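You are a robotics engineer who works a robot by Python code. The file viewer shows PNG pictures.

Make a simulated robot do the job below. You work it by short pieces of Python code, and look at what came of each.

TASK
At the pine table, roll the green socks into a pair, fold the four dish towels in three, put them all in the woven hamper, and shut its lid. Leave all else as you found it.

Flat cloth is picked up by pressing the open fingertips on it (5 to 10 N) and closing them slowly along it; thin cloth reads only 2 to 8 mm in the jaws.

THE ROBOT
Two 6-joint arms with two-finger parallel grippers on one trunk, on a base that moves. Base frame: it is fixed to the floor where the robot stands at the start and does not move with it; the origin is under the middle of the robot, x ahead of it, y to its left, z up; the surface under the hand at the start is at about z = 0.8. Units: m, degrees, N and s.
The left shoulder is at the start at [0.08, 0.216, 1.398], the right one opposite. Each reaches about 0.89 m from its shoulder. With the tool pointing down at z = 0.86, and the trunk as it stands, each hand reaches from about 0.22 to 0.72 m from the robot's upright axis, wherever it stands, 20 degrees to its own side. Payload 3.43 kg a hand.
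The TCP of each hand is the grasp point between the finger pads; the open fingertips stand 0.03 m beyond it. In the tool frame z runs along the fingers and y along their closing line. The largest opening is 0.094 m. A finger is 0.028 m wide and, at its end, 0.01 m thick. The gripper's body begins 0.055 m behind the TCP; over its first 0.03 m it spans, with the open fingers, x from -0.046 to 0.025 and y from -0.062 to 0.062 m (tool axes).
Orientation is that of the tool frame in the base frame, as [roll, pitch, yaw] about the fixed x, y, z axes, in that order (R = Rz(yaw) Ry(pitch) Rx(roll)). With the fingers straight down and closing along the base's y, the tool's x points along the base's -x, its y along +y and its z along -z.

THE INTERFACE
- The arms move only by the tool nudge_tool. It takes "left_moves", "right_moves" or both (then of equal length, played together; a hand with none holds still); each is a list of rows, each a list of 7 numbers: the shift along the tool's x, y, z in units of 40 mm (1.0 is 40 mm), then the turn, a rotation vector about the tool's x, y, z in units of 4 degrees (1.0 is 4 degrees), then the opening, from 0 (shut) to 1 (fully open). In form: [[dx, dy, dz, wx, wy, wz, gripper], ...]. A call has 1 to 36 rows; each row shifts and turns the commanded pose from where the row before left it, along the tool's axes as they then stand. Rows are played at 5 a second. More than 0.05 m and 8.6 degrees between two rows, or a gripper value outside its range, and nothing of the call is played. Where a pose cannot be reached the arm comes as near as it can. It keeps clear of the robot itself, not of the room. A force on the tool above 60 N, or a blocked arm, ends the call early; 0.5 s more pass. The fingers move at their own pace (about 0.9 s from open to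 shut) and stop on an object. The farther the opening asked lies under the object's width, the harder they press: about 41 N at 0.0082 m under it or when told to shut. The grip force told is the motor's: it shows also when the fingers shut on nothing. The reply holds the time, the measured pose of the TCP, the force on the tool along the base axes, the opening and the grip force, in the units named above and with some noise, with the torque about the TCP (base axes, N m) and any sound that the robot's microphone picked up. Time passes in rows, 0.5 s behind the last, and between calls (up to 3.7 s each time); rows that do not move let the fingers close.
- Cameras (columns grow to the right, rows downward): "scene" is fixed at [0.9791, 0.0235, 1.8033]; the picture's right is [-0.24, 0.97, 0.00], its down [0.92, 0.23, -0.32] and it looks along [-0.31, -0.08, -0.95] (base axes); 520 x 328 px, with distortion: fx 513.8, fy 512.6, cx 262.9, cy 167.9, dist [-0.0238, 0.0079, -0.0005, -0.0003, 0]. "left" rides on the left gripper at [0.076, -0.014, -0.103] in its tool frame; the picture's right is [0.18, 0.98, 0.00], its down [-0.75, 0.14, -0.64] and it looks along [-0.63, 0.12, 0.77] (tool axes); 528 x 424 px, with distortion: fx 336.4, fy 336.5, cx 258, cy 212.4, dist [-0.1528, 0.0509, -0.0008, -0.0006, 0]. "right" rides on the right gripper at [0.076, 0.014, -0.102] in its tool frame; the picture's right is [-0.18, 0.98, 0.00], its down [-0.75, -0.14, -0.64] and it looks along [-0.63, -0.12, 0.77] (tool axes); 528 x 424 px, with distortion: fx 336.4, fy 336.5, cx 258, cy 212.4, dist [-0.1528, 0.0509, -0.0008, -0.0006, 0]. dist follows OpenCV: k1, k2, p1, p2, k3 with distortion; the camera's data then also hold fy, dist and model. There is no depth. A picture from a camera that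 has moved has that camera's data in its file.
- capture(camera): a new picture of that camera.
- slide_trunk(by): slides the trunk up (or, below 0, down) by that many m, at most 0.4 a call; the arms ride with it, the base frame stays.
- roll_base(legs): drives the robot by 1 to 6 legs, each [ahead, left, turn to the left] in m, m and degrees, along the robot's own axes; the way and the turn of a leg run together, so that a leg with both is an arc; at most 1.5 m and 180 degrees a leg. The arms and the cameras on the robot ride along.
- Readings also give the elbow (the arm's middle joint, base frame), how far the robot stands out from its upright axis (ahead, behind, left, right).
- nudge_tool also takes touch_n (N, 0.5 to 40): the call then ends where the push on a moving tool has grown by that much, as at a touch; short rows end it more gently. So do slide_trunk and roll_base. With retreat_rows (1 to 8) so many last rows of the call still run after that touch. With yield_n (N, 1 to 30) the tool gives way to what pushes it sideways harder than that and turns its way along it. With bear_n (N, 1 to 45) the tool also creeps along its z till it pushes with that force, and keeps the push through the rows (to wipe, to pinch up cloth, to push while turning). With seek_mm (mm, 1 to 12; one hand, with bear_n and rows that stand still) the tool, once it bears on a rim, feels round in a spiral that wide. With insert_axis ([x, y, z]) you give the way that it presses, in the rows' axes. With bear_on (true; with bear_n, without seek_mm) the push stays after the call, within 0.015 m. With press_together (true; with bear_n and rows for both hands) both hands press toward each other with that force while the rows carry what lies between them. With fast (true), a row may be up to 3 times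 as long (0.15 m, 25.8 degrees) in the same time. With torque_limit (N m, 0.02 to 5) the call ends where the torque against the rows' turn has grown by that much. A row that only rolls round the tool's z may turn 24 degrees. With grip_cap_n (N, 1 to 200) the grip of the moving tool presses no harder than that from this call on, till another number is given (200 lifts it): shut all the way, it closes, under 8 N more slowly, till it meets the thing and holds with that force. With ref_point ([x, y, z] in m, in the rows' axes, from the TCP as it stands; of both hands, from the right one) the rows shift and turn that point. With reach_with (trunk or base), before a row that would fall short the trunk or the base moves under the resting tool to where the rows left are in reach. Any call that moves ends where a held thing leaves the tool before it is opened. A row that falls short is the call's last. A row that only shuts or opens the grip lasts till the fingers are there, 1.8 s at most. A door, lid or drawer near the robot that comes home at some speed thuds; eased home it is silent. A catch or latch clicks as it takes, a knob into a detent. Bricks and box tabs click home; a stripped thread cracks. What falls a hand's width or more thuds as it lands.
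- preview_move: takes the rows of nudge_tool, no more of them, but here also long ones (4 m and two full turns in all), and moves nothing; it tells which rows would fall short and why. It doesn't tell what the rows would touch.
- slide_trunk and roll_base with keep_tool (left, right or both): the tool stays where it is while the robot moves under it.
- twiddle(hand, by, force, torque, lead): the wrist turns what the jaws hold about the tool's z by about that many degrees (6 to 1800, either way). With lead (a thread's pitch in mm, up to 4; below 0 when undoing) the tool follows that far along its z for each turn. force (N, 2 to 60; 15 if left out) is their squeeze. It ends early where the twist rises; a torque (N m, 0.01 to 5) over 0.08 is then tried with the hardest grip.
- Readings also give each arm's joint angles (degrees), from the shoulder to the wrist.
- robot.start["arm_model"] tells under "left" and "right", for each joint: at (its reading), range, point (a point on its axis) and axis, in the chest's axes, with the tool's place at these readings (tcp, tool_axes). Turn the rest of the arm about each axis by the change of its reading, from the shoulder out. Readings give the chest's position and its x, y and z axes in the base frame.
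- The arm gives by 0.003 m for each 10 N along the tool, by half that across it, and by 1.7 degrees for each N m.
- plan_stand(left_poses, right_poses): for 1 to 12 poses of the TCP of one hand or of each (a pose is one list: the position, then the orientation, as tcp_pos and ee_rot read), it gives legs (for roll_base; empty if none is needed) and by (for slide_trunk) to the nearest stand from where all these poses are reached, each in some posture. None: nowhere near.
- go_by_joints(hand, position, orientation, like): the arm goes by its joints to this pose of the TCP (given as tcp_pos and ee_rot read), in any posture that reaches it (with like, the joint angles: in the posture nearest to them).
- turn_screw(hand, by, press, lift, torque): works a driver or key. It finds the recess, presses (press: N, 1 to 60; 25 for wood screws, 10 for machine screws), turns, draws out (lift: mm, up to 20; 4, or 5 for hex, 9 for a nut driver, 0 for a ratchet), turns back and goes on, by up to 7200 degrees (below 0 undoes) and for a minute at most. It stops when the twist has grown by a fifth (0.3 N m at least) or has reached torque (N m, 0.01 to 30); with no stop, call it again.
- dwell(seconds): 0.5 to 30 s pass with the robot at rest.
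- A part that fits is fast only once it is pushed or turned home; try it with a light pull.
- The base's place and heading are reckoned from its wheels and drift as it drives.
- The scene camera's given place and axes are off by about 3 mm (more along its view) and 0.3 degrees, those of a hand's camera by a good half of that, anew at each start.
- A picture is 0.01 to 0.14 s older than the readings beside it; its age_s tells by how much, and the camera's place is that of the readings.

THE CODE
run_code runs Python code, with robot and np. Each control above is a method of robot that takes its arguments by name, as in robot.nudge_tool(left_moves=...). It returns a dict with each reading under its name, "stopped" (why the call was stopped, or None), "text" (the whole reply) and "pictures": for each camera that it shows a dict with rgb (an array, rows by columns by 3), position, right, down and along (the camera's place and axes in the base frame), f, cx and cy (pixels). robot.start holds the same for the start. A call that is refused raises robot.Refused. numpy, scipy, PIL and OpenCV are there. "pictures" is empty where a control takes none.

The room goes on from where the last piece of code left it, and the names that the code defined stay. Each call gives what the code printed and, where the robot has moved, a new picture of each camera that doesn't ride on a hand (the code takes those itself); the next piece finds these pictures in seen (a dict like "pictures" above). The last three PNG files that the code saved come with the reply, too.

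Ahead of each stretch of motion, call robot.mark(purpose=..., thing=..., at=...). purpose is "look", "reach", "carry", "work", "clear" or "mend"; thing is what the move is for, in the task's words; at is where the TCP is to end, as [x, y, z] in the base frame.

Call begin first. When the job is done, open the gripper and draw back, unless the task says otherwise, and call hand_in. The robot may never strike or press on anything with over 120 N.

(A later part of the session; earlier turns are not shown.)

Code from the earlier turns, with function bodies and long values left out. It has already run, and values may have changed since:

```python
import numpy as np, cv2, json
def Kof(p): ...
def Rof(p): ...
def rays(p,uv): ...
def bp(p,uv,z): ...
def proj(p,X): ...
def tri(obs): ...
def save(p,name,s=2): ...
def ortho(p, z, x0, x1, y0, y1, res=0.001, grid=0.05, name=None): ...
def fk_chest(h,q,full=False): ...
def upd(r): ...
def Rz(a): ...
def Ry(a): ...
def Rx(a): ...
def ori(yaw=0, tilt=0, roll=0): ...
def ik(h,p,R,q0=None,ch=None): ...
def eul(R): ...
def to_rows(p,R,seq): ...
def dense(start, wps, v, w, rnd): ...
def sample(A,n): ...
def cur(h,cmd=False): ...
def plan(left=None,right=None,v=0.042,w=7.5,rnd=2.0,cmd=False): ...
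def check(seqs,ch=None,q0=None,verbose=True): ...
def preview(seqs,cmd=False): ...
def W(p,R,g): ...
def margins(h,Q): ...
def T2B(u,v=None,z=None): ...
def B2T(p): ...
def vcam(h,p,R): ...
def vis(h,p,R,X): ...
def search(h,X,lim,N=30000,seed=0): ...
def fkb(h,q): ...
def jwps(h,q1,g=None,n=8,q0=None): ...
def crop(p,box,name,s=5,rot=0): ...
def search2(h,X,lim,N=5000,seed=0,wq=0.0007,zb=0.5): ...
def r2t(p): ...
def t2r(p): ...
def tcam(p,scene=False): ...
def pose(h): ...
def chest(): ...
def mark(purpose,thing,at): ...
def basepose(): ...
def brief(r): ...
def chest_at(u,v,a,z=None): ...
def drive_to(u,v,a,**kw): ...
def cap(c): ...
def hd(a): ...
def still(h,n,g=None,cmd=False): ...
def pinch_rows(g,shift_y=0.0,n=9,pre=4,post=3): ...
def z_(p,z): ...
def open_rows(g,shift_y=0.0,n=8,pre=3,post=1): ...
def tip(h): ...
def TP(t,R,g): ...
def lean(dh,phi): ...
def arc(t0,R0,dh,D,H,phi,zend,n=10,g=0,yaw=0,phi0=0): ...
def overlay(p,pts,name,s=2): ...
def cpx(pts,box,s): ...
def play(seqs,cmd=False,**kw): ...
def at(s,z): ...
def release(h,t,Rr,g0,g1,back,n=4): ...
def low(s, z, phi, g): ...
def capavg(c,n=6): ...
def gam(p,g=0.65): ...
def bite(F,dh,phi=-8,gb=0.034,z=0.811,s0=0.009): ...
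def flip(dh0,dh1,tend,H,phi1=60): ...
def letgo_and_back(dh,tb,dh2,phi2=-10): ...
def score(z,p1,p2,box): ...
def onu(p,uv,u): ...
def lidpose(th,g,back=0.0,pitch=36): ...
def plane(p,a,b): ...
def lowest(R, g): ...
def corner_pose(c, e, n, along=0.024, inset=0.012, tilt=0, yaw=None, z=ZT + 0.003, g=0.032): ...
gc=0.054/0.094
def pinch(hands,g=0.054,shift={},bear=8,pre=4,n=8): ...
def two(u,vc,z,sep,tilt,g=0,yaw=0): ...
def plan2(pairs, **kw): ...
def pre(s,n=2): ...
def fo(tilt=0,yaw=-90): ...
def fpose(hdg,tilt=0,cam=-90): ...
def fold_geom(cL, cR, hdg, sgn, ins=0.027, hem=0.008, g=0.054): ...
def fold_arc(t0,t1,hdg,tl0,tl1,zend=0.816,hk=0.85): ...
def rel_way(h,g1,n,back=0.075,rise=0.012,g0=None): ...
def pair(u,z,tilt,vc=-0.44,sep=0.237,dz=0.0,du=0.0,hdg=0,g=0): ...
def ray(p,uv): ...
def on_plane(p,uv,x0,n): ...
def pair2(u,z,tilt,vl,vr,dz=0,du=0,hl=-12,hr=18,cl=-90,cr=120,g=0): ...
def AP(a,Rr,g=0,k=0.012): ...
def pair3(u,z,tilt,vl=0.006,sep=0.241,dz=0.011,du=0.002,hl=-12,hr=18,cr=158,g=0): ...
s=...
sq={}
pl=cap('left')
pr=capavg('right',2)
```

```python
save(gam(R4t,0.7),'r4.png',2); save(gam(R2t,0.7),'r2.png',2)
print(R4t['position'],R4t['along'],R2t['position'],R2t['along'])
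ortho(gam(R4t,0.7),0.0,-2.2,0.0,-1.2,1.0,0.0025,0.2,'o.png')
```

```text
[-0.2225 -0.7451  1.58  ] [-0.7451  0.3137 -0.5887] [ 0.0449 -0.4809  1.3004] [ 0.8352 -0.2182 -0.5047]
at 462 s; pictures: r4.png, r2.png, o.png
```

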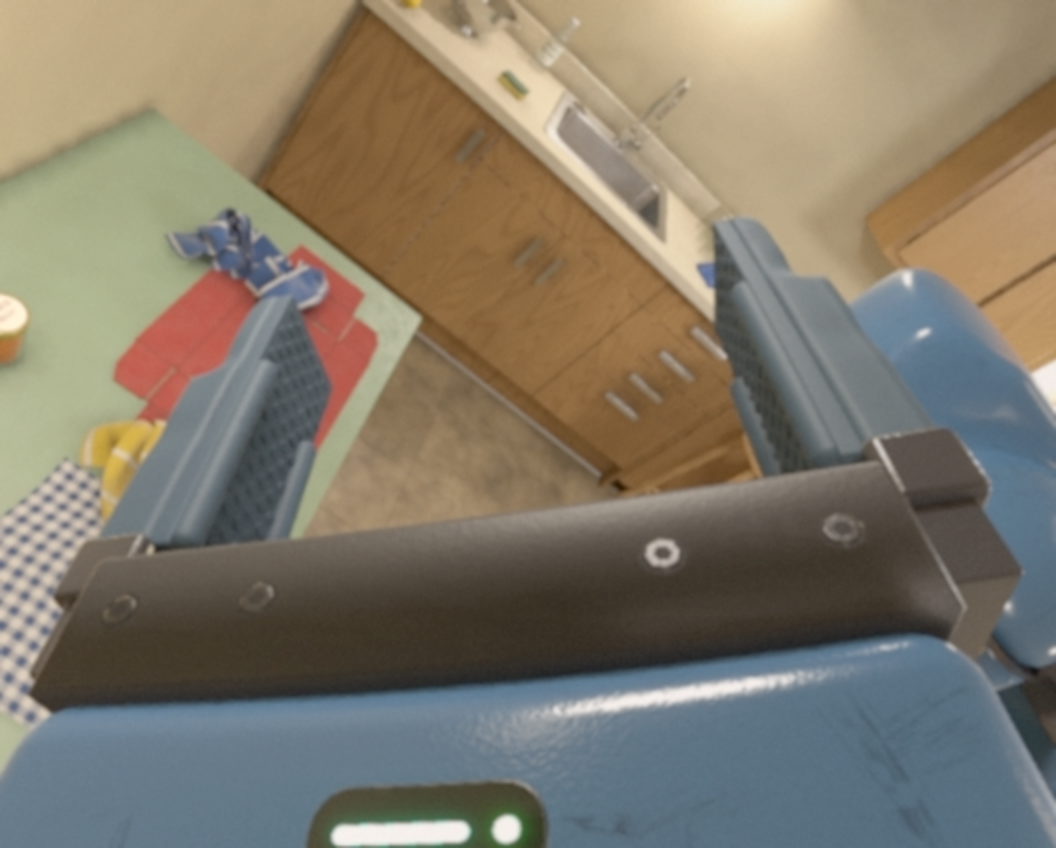

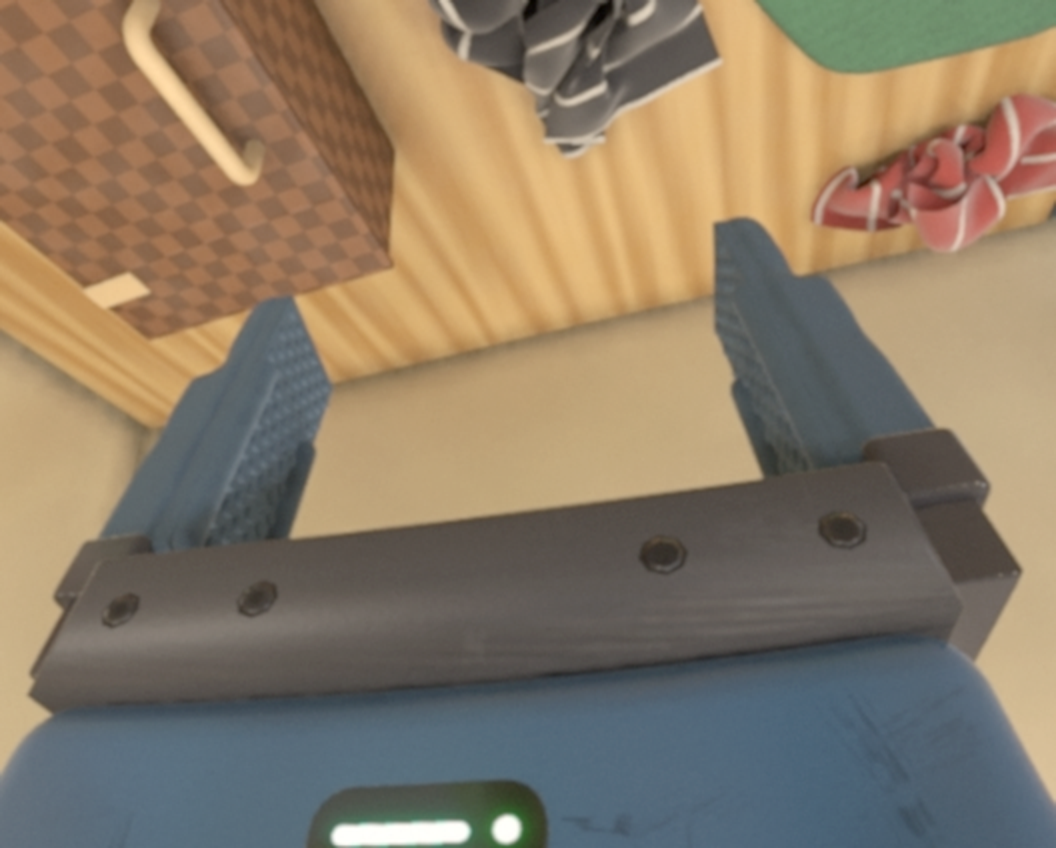

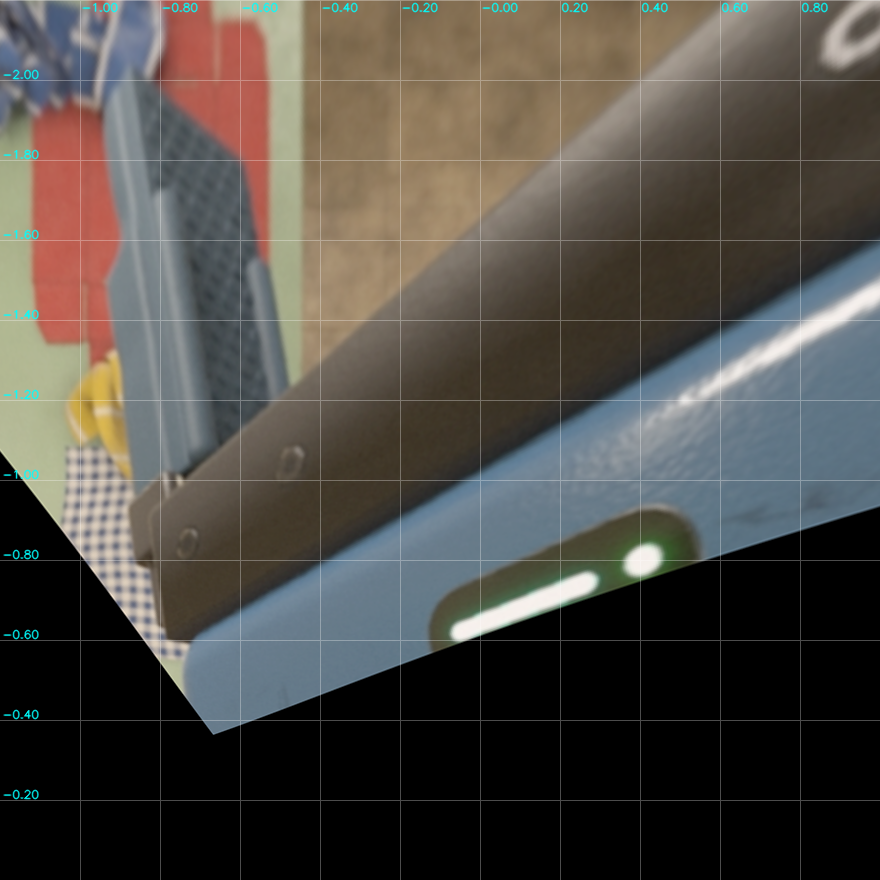

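```python
mark('reach','yellow dish towel',[-0.35,-0.58,1.0])
r=drive_to(-0.79,-0.16,-78)
pl=capavg('left',3); pr=capavg('right',4); save(gam(pl,0.7),'l.png',2); save(gam(pr,0.7),'r.png',2); YR1=pr; YL1=pl
```

```text
t 465.8 stopped: None
  left [-0.3303 -0.5663  0.995 ] z [ 0.11 -0.69 -0.72] y [ 0.11 -0.71  0.7 ] F [-2.3 -1.1  0.4] gap 0.036 gf 0.1 q [31, -5, 0, 120, 23, -76, -120]
  right [-0.6147 -0.6697  0.9975] z [ 0.44 -0.54 -0.72] y [-0.89 -0.37 -0.26] F [-1.2 -0.7 -0.3] gap 0.0365 gf 0.0 q [-33, 8, 0, 105, -4, -69, -153]
  base [ -0.782  -0.157 -79.2  ] chest z 1.4081
  | cut short: leg 1
at 466 s; pictures: scene, l.png, r.png
```

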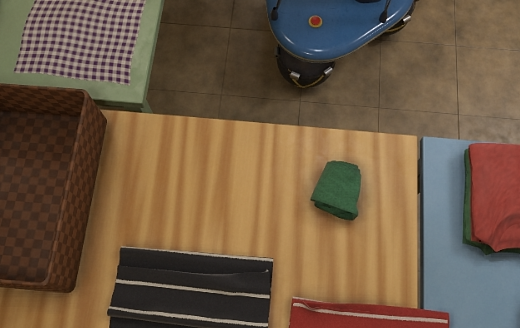

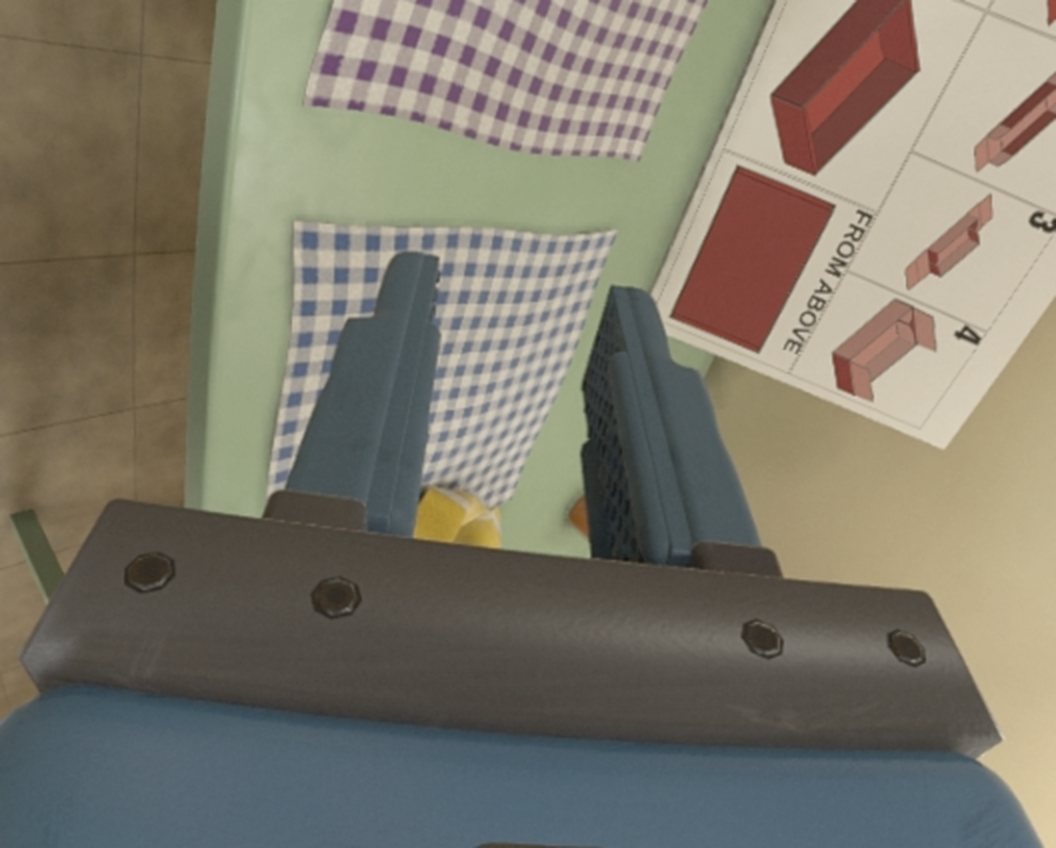

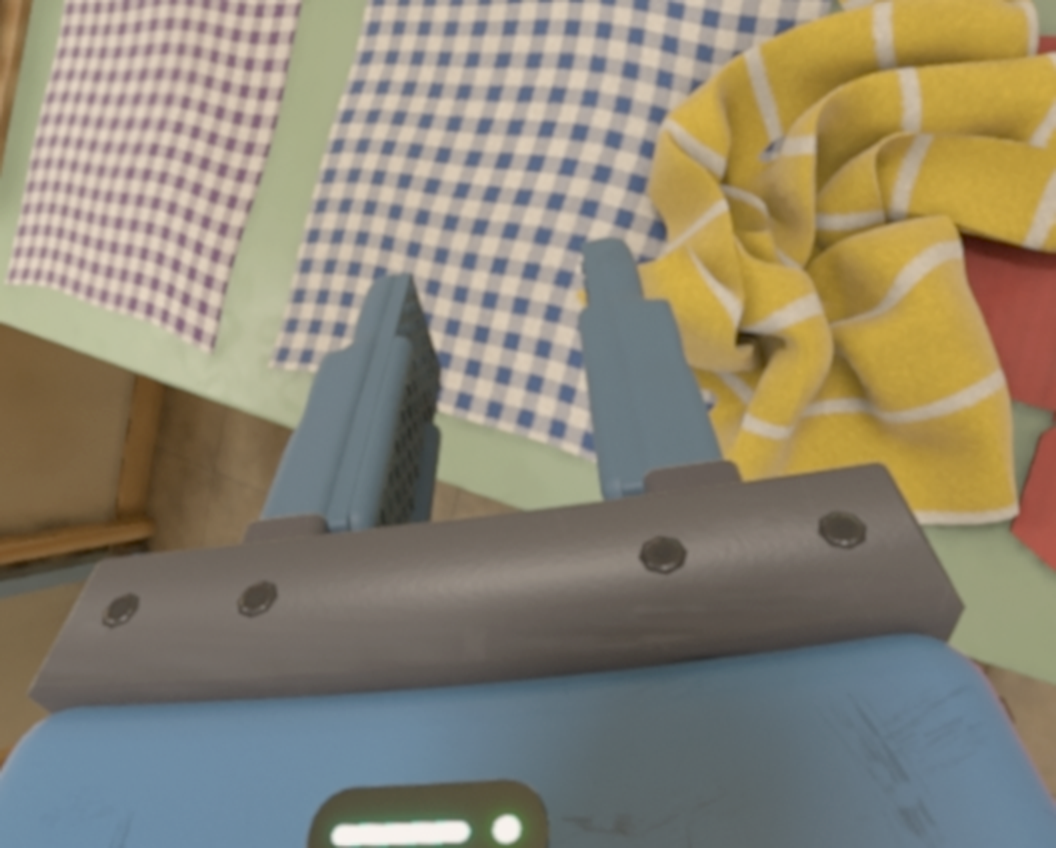

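```python
print(r['text'][:1500])
ortho(gam(YR1,0.7),0.803,-0.90,-0.30,-0.95,-0.55,0.0006,0.05,'o.png')
```

```text
time_s: 465.8
left_tcp_pos: [0.2654, -0.373, 0.995]
left_ee_rot: [135.9, -0.1, 17.7]
left_contact_force: [-2.1, -1.4, 0.4]
left_wrist_torque: [0.34, -0.04, 0.34]
left_finger_gap: 0.036
left_finger_force: 0.1
left_joint angles: [30.8, -5.4, 0.0, 120.1, 22.7, -76.5, -120.5]
left_elbow: [-0.014, -0.043, 1.044]
right_tcp_pos: [0.0006, -0.5196, 0.9975]
right_ee_rot: [-160.0, -40.0, -71.6]
right_contact_force: [-1.1, -0.9, -0.3]
right_wrist_torque: [0.2, -0.27, 0.47]
right_finger_gap: 0.0365
right_finger_force: 0.0
right_joint angles: [-33.4, 8.2, 0.0, 105.0, -3.8, -69.2, -152.7]
right_elbow: [-0.352, -0.24, 1.055]
trunk travel left (down, up): [-0.74, 0.1]
robot x, y, heading: [-0.2445, -0.0393, -70.2]
stands out: [0.57, 0.37, 0.48, 0.38]
chest position: [-0.2444, -0.0396, 1.4081]
chest axes: [[0.3371, -0.9415, -0.0011], [0.9415, 0.3371, -0.0013], [0.0016, -0.0006, 1.0]]
cut short: leg 1
at 466 s; pictures: o.png
```

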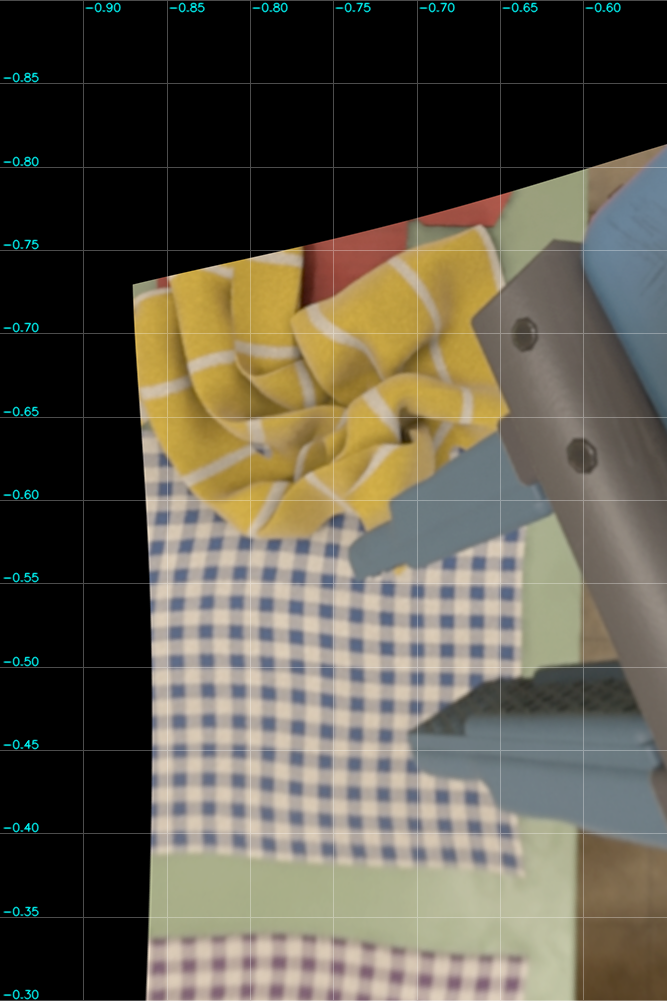

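```python
mark('reach','yellow dish towel',[-0.722,-0.665,0.835])
s=plan(left=[TP([-0.50,-0.60,0.97],fpose(-76,30,-45),gc),TP([-0.68,-0.635,0.92],ori(-72,12),gc),TP([-0.715,-0.645,0.885],ori(-72,10),gc)],
       right=[TP([-0.80,-0.70,1.03],fpose(-75,44,160),0.4),TP([-1.02,-0.70,1.08],fpose(-95,46,165),0.4)],v=0.04); check(s)
print(min(np.linalg.norm(a[0]-b[0]) for a,b in zip(s['left'],s['right'])))
r=play(s)
pl=capavg('left',4); pr=capavg('right',4); save(gam(pl,0.7),'l.png',2); save(gam(pr,0.7),'r.png',2); YL2=pl; BR1=pr
ortho(gam(pl,0.7),0.803,-0.82,-0.60,-0.82,-0.60,0.00025,0.02,'o.png')
```

```text
left 17 rows; worst err 0.0000 at 6 qmin [ -33.   -8.    0.   90.  -11. -103. -117.] qmax [ 29.  15.   0. 127.  21. -77.  39.] end [-33.  15.   0.  90.  -7. -98.  39.]
right 17 rows; worst err 0.0000 at 11 qmin [ -33.   -6.    0.  106.   -8.  -89. -166.] qmax [  17.    8.    0.  140.    1.  -70. -150.] end [  17.   -5.    0.  140.    1.  -89. -166.]
0.297431312834025
t 469.7 stopped: None
  left [-0.7183 -0.6395  0.9148] z [ 0.06 -0.16 -0.98] y [0.95 0.31 0.01] F [ 0.3 -1.   0.6] gap 0.0548 gf 0.0 q [-34, 15, 0, 90, -7, -98, 39]
  right [-1.0197 -0.6767  1.1006] z [-0.06 -0.72 -0.7 ] y [-0.95  0.26 -0.18] F [ 0.4 -1.3 -2.4] gap 0.0365 gf 0.0 q [16, -5, 0, 140, 1, -89, -166]
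  base [ -0.782  -0.157 -79.2  ] chest z 1.4081
at 470 s; pictures: scene, l.png, r.png, o.png
```

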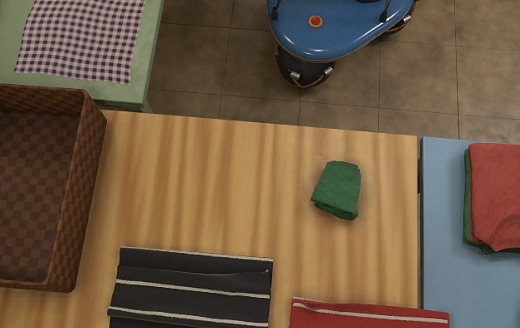

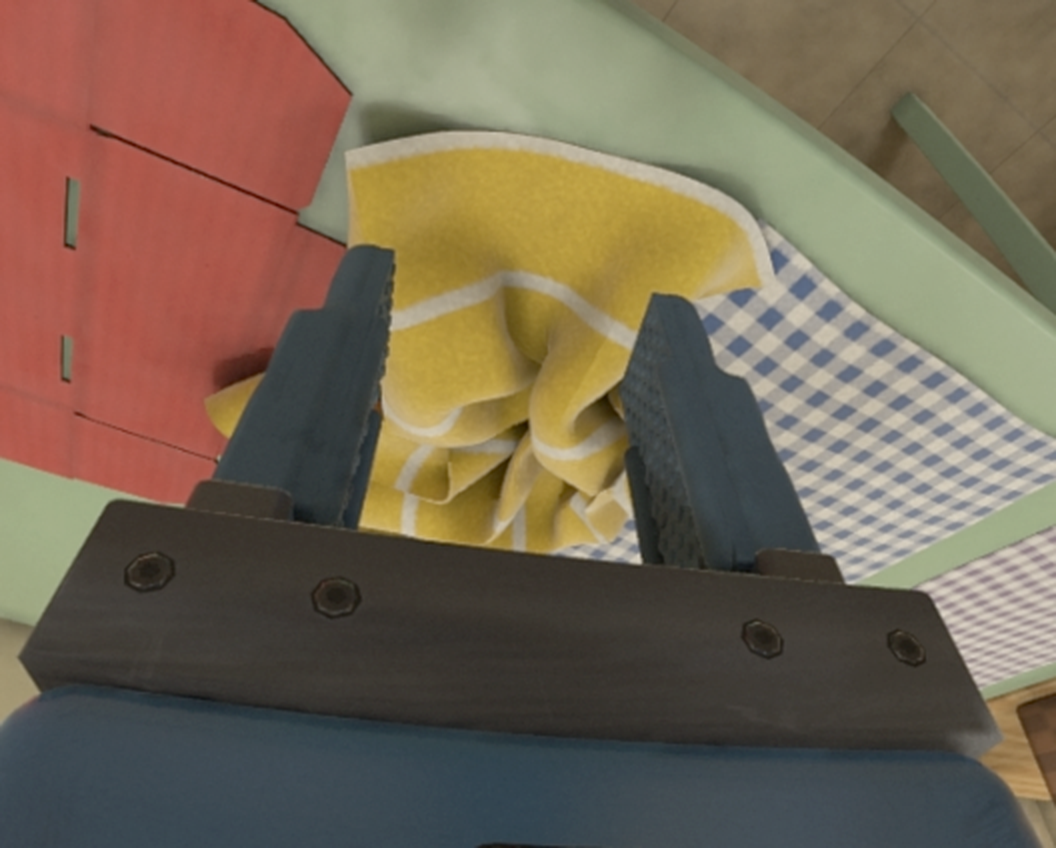

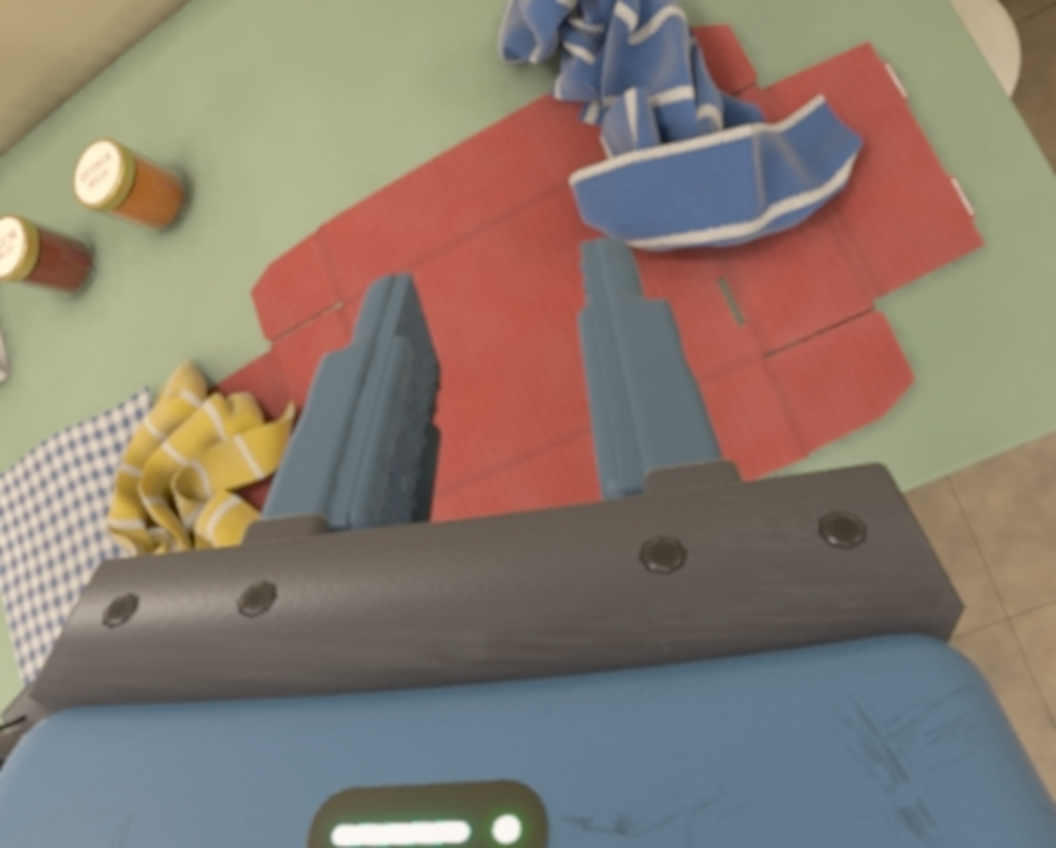

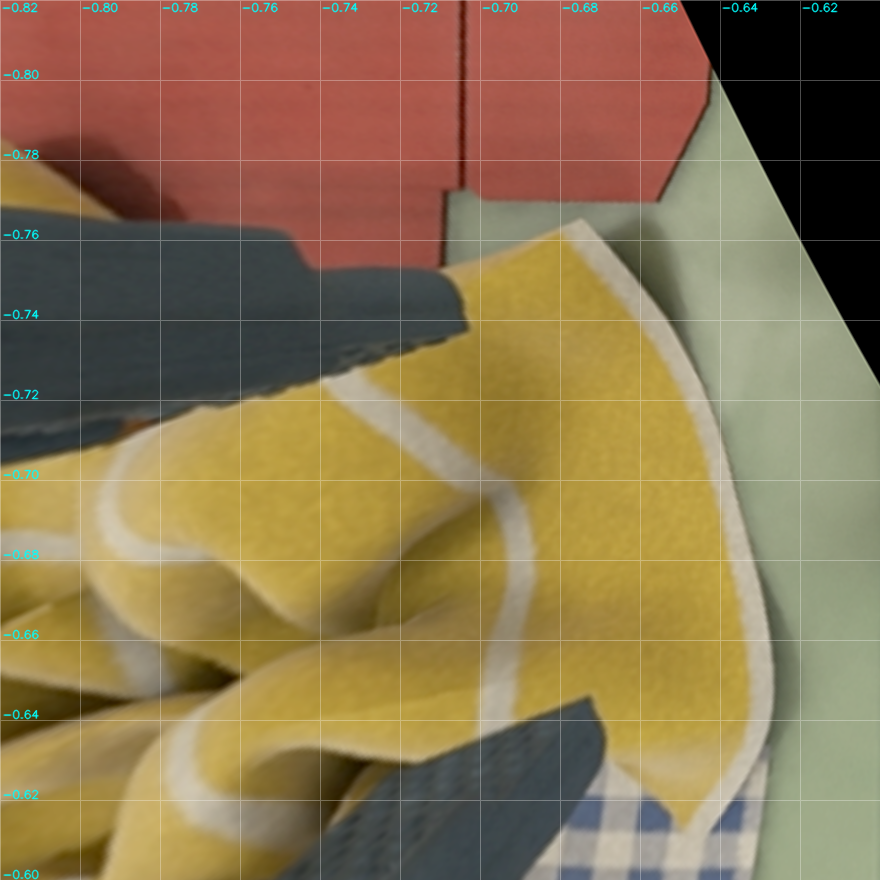

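```python
crop(gam(YR1,0.7),(430,170,528,280),'r.png',8); crop(gam(YL2,0.7),(150,40,290,180),'l.png',6)
print('corner',tri([(YR1,(509,257)),(YL2,(173,76))]))
print('stripe2 at side',tri([(YR1,(501,190)),(YL2,(196,161))]))
print('blank flap corner',tri([(YR1,(505,264)),(YL2,(176,47))]))
```

```text
corner (array([-0.7624, -0.6632,  0.82  ]), [0.002364277195152059, 0.00236427719515184])
stripe2 at side (array([-0.7339, -0.7078,  0.8363]), [0.003081219080574493, 0.0030812190805745406])
blank flap corner (array([-0.7675, -0.6557,  0.8001]), [0.0022821328125562793, 0.002282132812556295])
at 470 s; pictures: r.png, l.png
```

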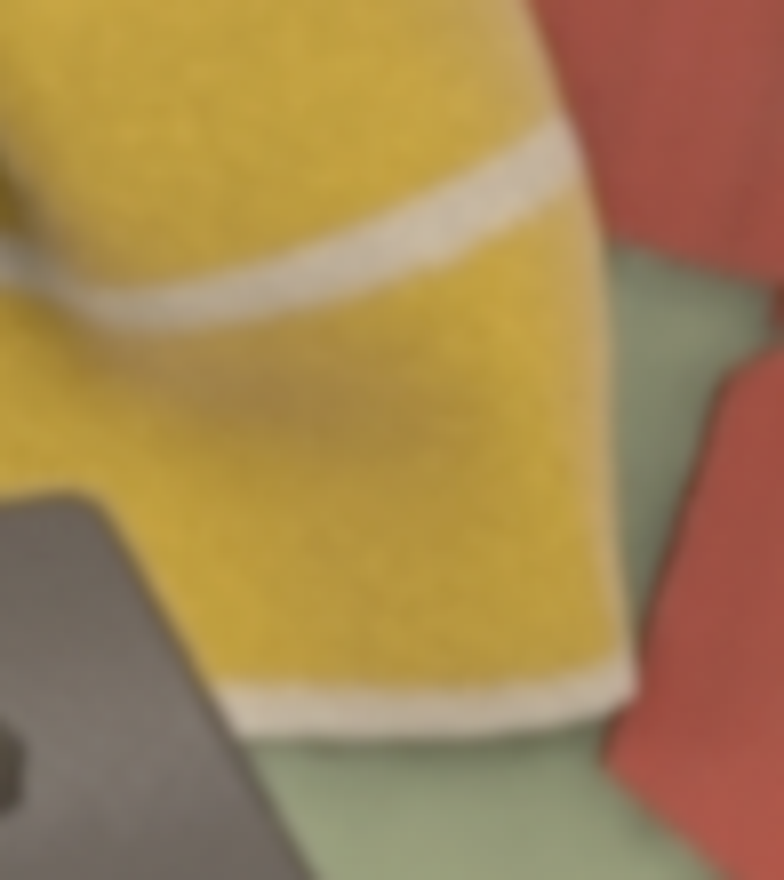

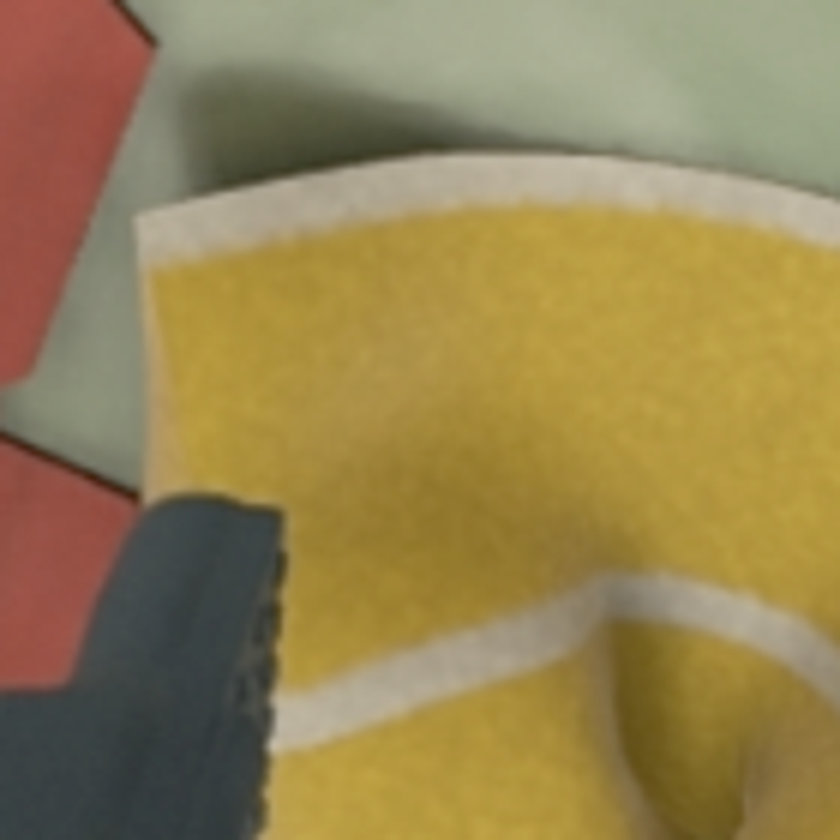

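```python
pr=capavg('right',10); pl=capavg('left',10)
crop(gam(pr,0.7),(40,165,170,290),'r.png',8); crop(gam(pl,0.7),(290,80,420,210),'l.png',7); crop(gam(YR1,0.7),(280,0,528,270),'y1.png',4)
```

```text
at 470 s; pictures: r.png, l.png, y1.png
```

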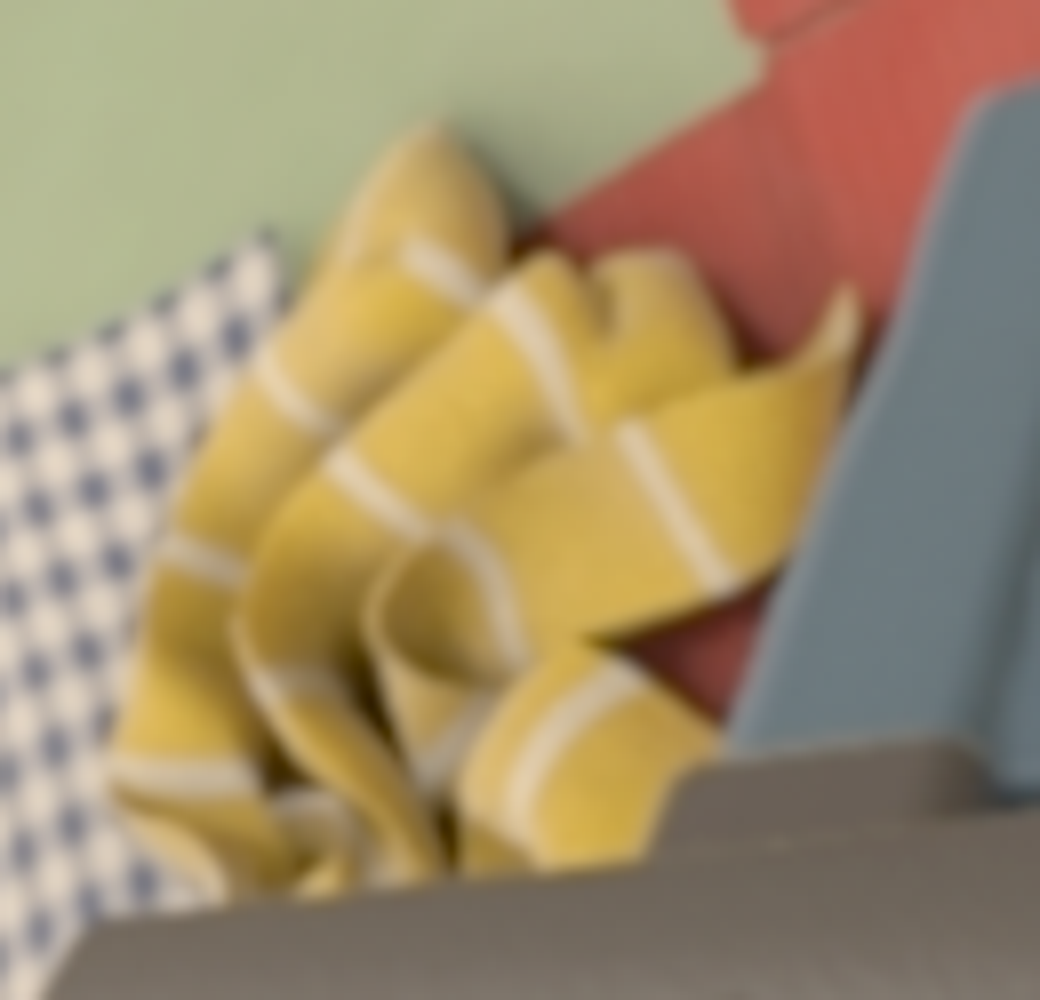

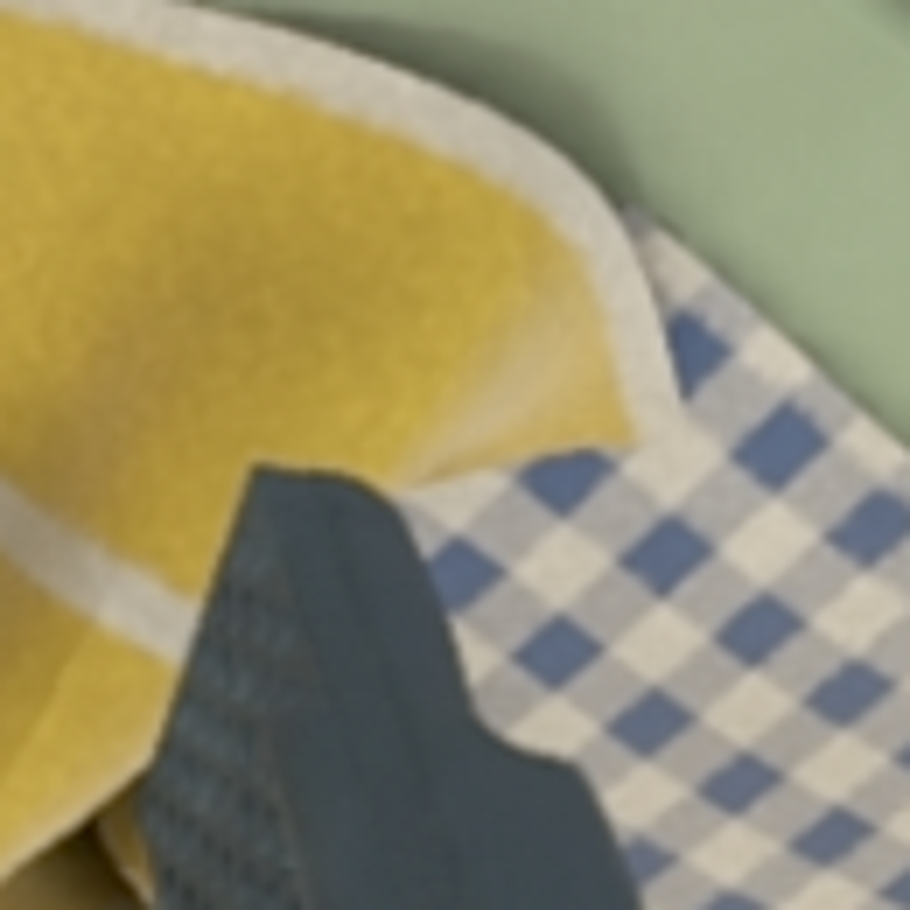

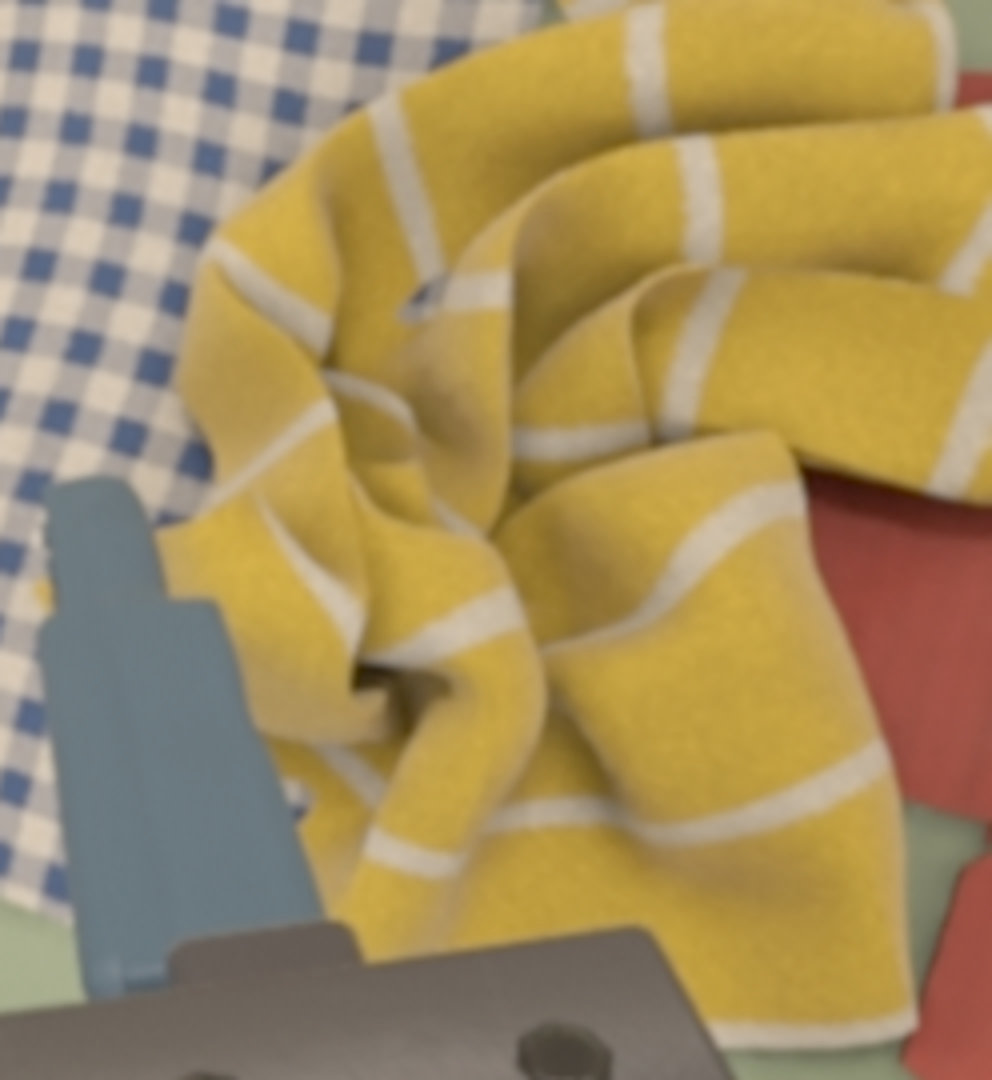

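```python
mark('reach','yellow dish towel',[-0.785,-0.78,0.87])
s=plan(left=[TP([-0.785,-0.745,0.905],ori(-92,14),gc)],v=0.025,w=5); check(s)
r=play(s,quiet=True)
pl=capavg('left',6); save(gam(pl,0.7),'l.png',2); YL3=pl
```

```text
left 7 rows; worst err 0.0000 at 2 qmin [-35.  16.   0.  67.  -7. -97.  22.] qmax [-34.  32.   0.  89.  -5. -86.  39.] end [-35.  32.   0.  67.  -5. -86.  22.]
at 472 s; pictures: scene, l.png
```

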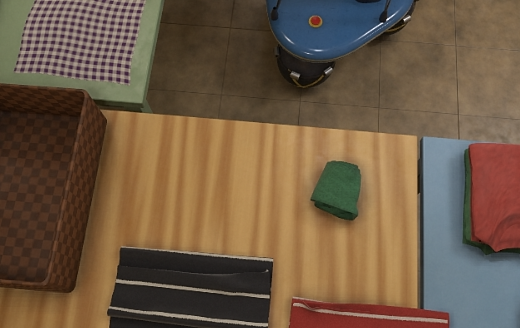

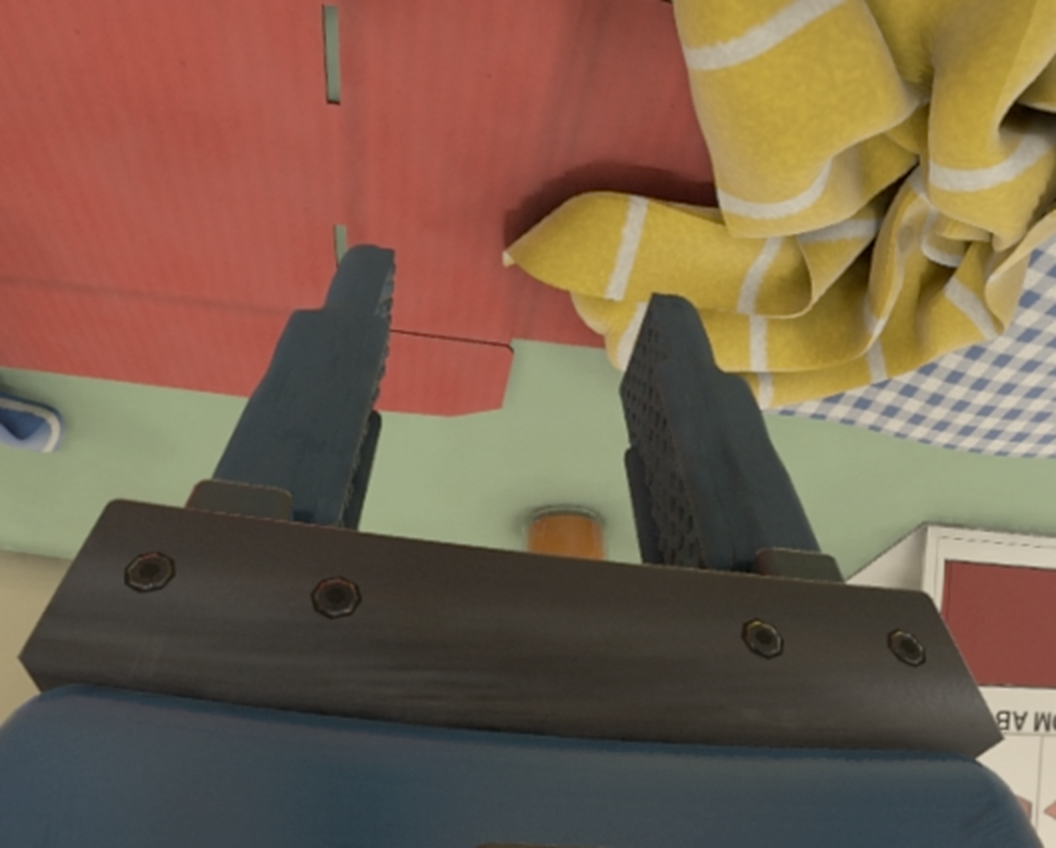

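```python
crop(gam(YL3,0.7),(235,75,345,190),'l.png',8)
print('tip',tri([(YL3,(252.5,128.5)),(YL2,(102.5,200))]),tri([(YL3,(252.5,128.5)),(BR1,(146,201))]))
print('stripe near end',tri([(YL3,(319,98)),(BR1,(130,239))]),'far end',tri([(YL3,(307,150)),(BR1,(118,218))]))
print('next lobe',tri([(YL3,(286,148)),(BR1,(123,197))]))
```

```text
tip (array([-0.7847, -0.804 ,  0.8174]), [0.000391535295137951, 0.000391535295138018]) (array([-0.7847, -0.8098,  0.8099]), [0.0001258896166737819, 0.0001258896166736488])
stripe near end (array([-0.7446, -0.766 ,  0.8207]), [7.442687609932623e-05, 7.442687609913188e-05]) far end (array([-0.7459, -0.7989,  0.8358]), [0.0015624807540607468, 0.0015624807540606884])
next lobe (array([-0.7522, -0.8299,  0.8101]), [0.004138969351077299, 0.004138969351077365])
at 472 s; pictures: l.png
```

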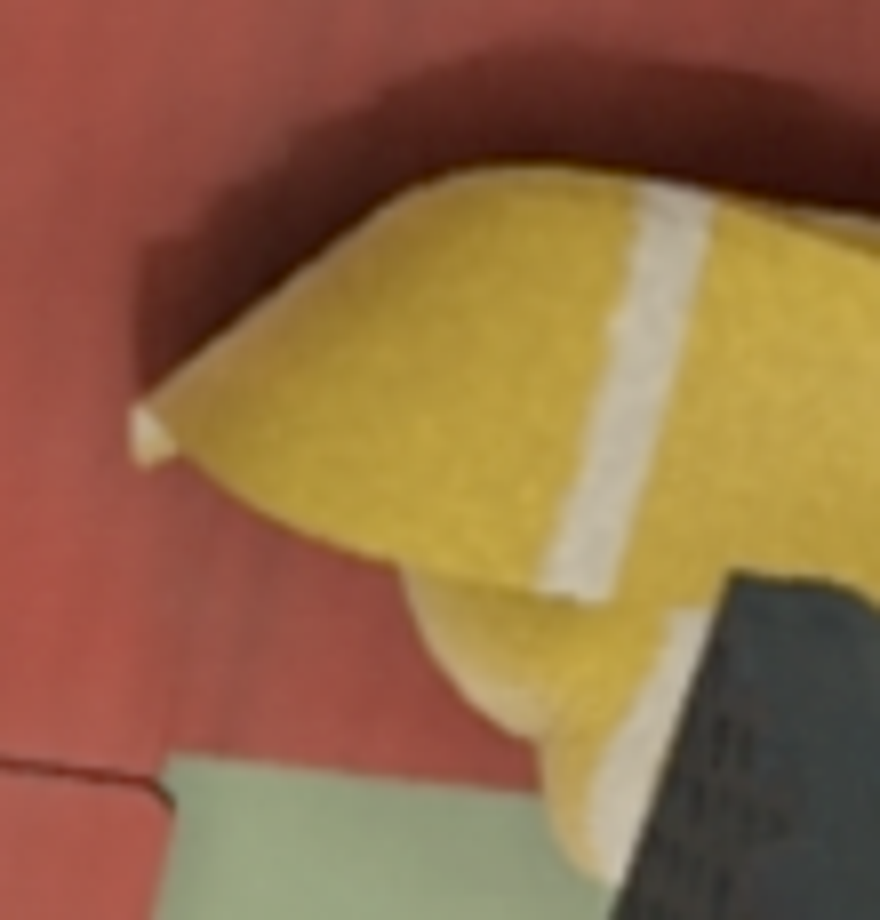

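```python
Rg=ori(-153,25); tg=np.array([-0.775,-0.7975,0.8125])
s=plan(left=[TP(tg+[0.003,0.006,0.05],ori(-145,24),0.53),TP(tg+[0,0,0.022],Rg,0.53),TP(tg,Rg,0.53)],v=0.016,w=6.5,rnd=1); check(s)
r=play(s)
pl=cap('left'); save(gam(pl,0.7),'l.png',2)
```

```text
left 13 rows; worst err 0.0042 at 12 qmin [-35.  31.   0.  12.  -5. -85. -64.] qmax [-24.  51.   0.  67.  25. -48.  19.] end [-24.  50.   0.  12.  25. -48. -64.]
left hand would fall short: row 13 (row 13: the arm is stretched; short by 0.007 m and 0.0 degrees; the last pose is in reach with the trunk moved by -0.15 m; with reach_with the robot looks for a place from which the rows are in reach)
Traceback (most recent call last):
  File "code162", line 3, in <module>
    r=play(s)
  File "code38", line 6, in play
    if 'every row is in reach' not in t and not kw.get('force'): print(t); raise RuntimeError('preview')
                                                                           ^^^^^^^^^^^^^^^^^^^^^^^^^^^^^
RuntimeError: preview
at 472 s; pictures: scene
```

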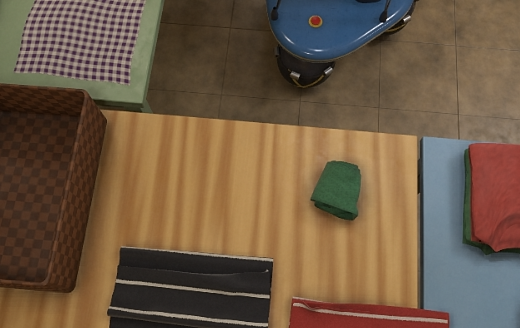

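```python
Rg=ori(-148,31); tg=np.array([-0.776,-0.798,0.8135])
s=plan(left=[TP(tg+[0.003,0.006,0.05],ori(-140,28),0.53),TP(tg+[0,0,0.022],Rg,0.53),TP(tg,Rg,0.53)],v=0.016,w=6.5,rnd=1); check(s)
r=play(s)
pl=cap('left'); save(gam(pl,0.7),'l.png',2)
```

```text
left 12 rows; worst err 0.0000 at 7 qmin [-35.  30.   0.  28.  -5. -84. -61.] qmax [-23.  41.   0.  67.  29. -50.  19.] end [-23.  41.   0.  28.  29. -50. -61.]
t 474.5 stopped: None
  left [-0.7627 -0.7891  0.8393] z [-0.44 -0.28 -0.86] y [ 0.53 -0.85 -0.  ] F [-0.9 -2.1  1.4] gap 0.0487 gf 0.1 q [-23, 41, 0, 29, 29, -51, -60]
  right [-1.02   -0.6774  1.1007] z [-0.06 -0.72 -0.7 ] y [-0.95  0.26 -0.19] F [-0.5 -1.  -2.5] gap 0.0365 gf 0.0 q [16, -5, 0, 140, 1, -89, -166]
  base [ -0.782  -0.157 -79.2  ] chest z 1.4081
at 475 s; pictures: scene, l.png
```

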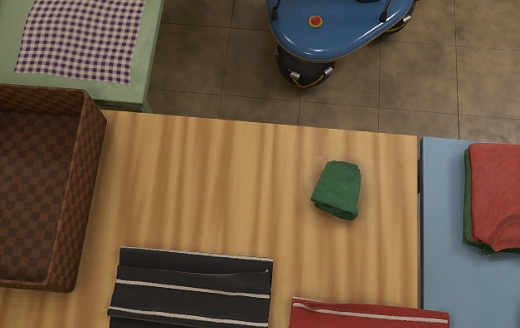

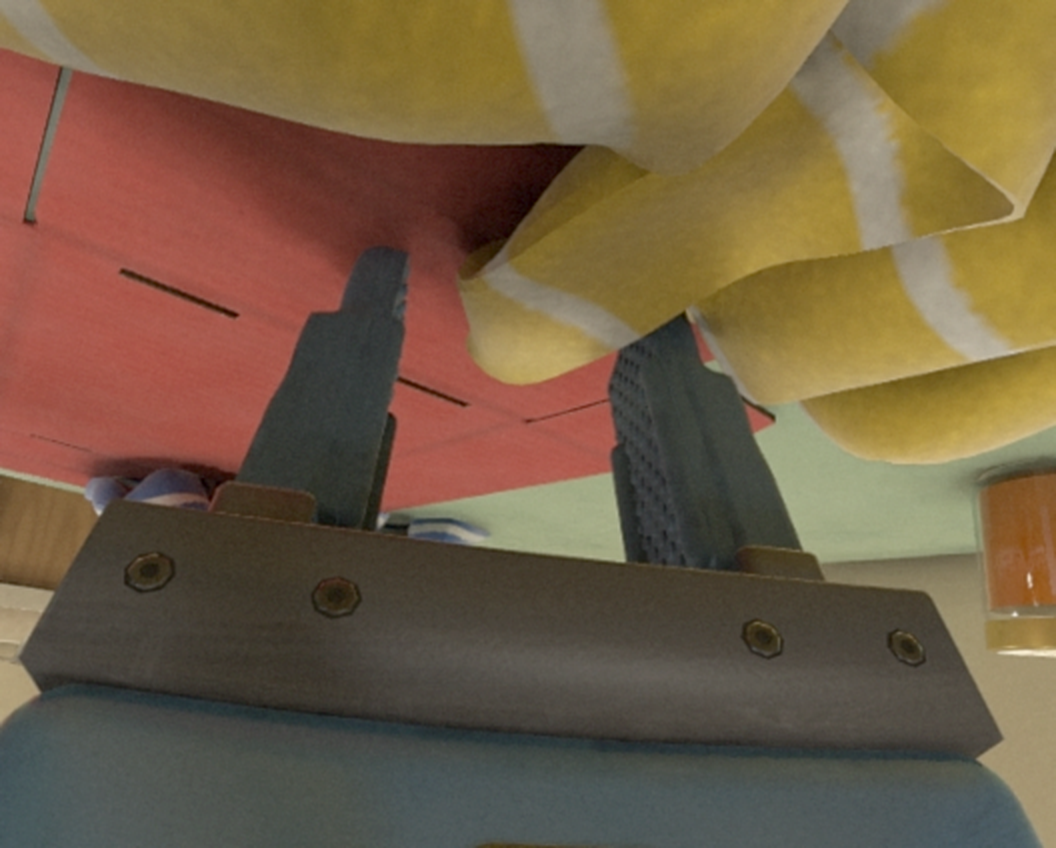

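```python
s={'left':[TP(tg,Rg,g_) for g_ in (0.4,0.27,0.14,0,0,0,0)]}
r=play(s)
mark('carry','yellow dish towel',[-0.68,-0.72,1.40])
s=plan(left=[TP(tg+[0.012,0.008,0.04],Rg,0),TP([-0.725,-0.765,0.95],ori(-140,33),0)],v=0.022,w=5,rnd=1.5); check(s)
r=play(s)
pl=cap('left'); pr=cap('right'); save(gam(pl,0.7),'l.png',2); save(gam(pr,0.7),'r.png',2)
```

```text
t 486.4 stopped: None
  left [-0.7626 -0.7898  0.839 ] z [-0.44 -0.27 -0.86] y [ 0.53 -0.85 -0.  ] F [-0.  -1.3  0.7] gap 0.0035 gf 4.9 q [-23, 41, 0, 28, 29, -51, -61]
  right [-1.0199 -0.6775  1.1007] z [-0.06 -0.72 -0.7 ] y [-0.95  0.26 -0.19] F [-0.3 -1.1 -2.6] gap 0.0365 gf 0.0 q [17, -5, 0, 140, 1, -89, -166]
  base [ -0.782  -0.157 -79.2  ] chest z 1.4081
left 9 rows; worst err 0.0000 at 0 qmin [-23.  24.   0.  33.  22. -82. -59.] qmax [-19.  39.   0.  83.  28. -53. -40.] end [-19.  24.   0.  83.  22. -82. -40.]
t 488.7 stopped: None
  left [-0.7132 -0.7551  0.9749] z [-0.42 -0.35 -0.84] y [ 0.64 -0.77 -0.  ] F [-1.1 -1.4 -1.9] gap 0.0026 gf 41.0 q [-19, 24, 0, 83, 22, -82, -40]
  right [-1.02   -0.6776  1.1007] z [-0.06 -0.72 -0.7 ] y [-0.95  0.26 -0.19] F [-0.4 -1.2 -2.5] gap 0.0365 gf 0.1 q [17, -5, 0, 140, 1, -89, -166]
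  base [ -0.782  -0.157 -79.2  ] chest z 1.4081
at 489 s; pictures: scene, l.png, r.png
```

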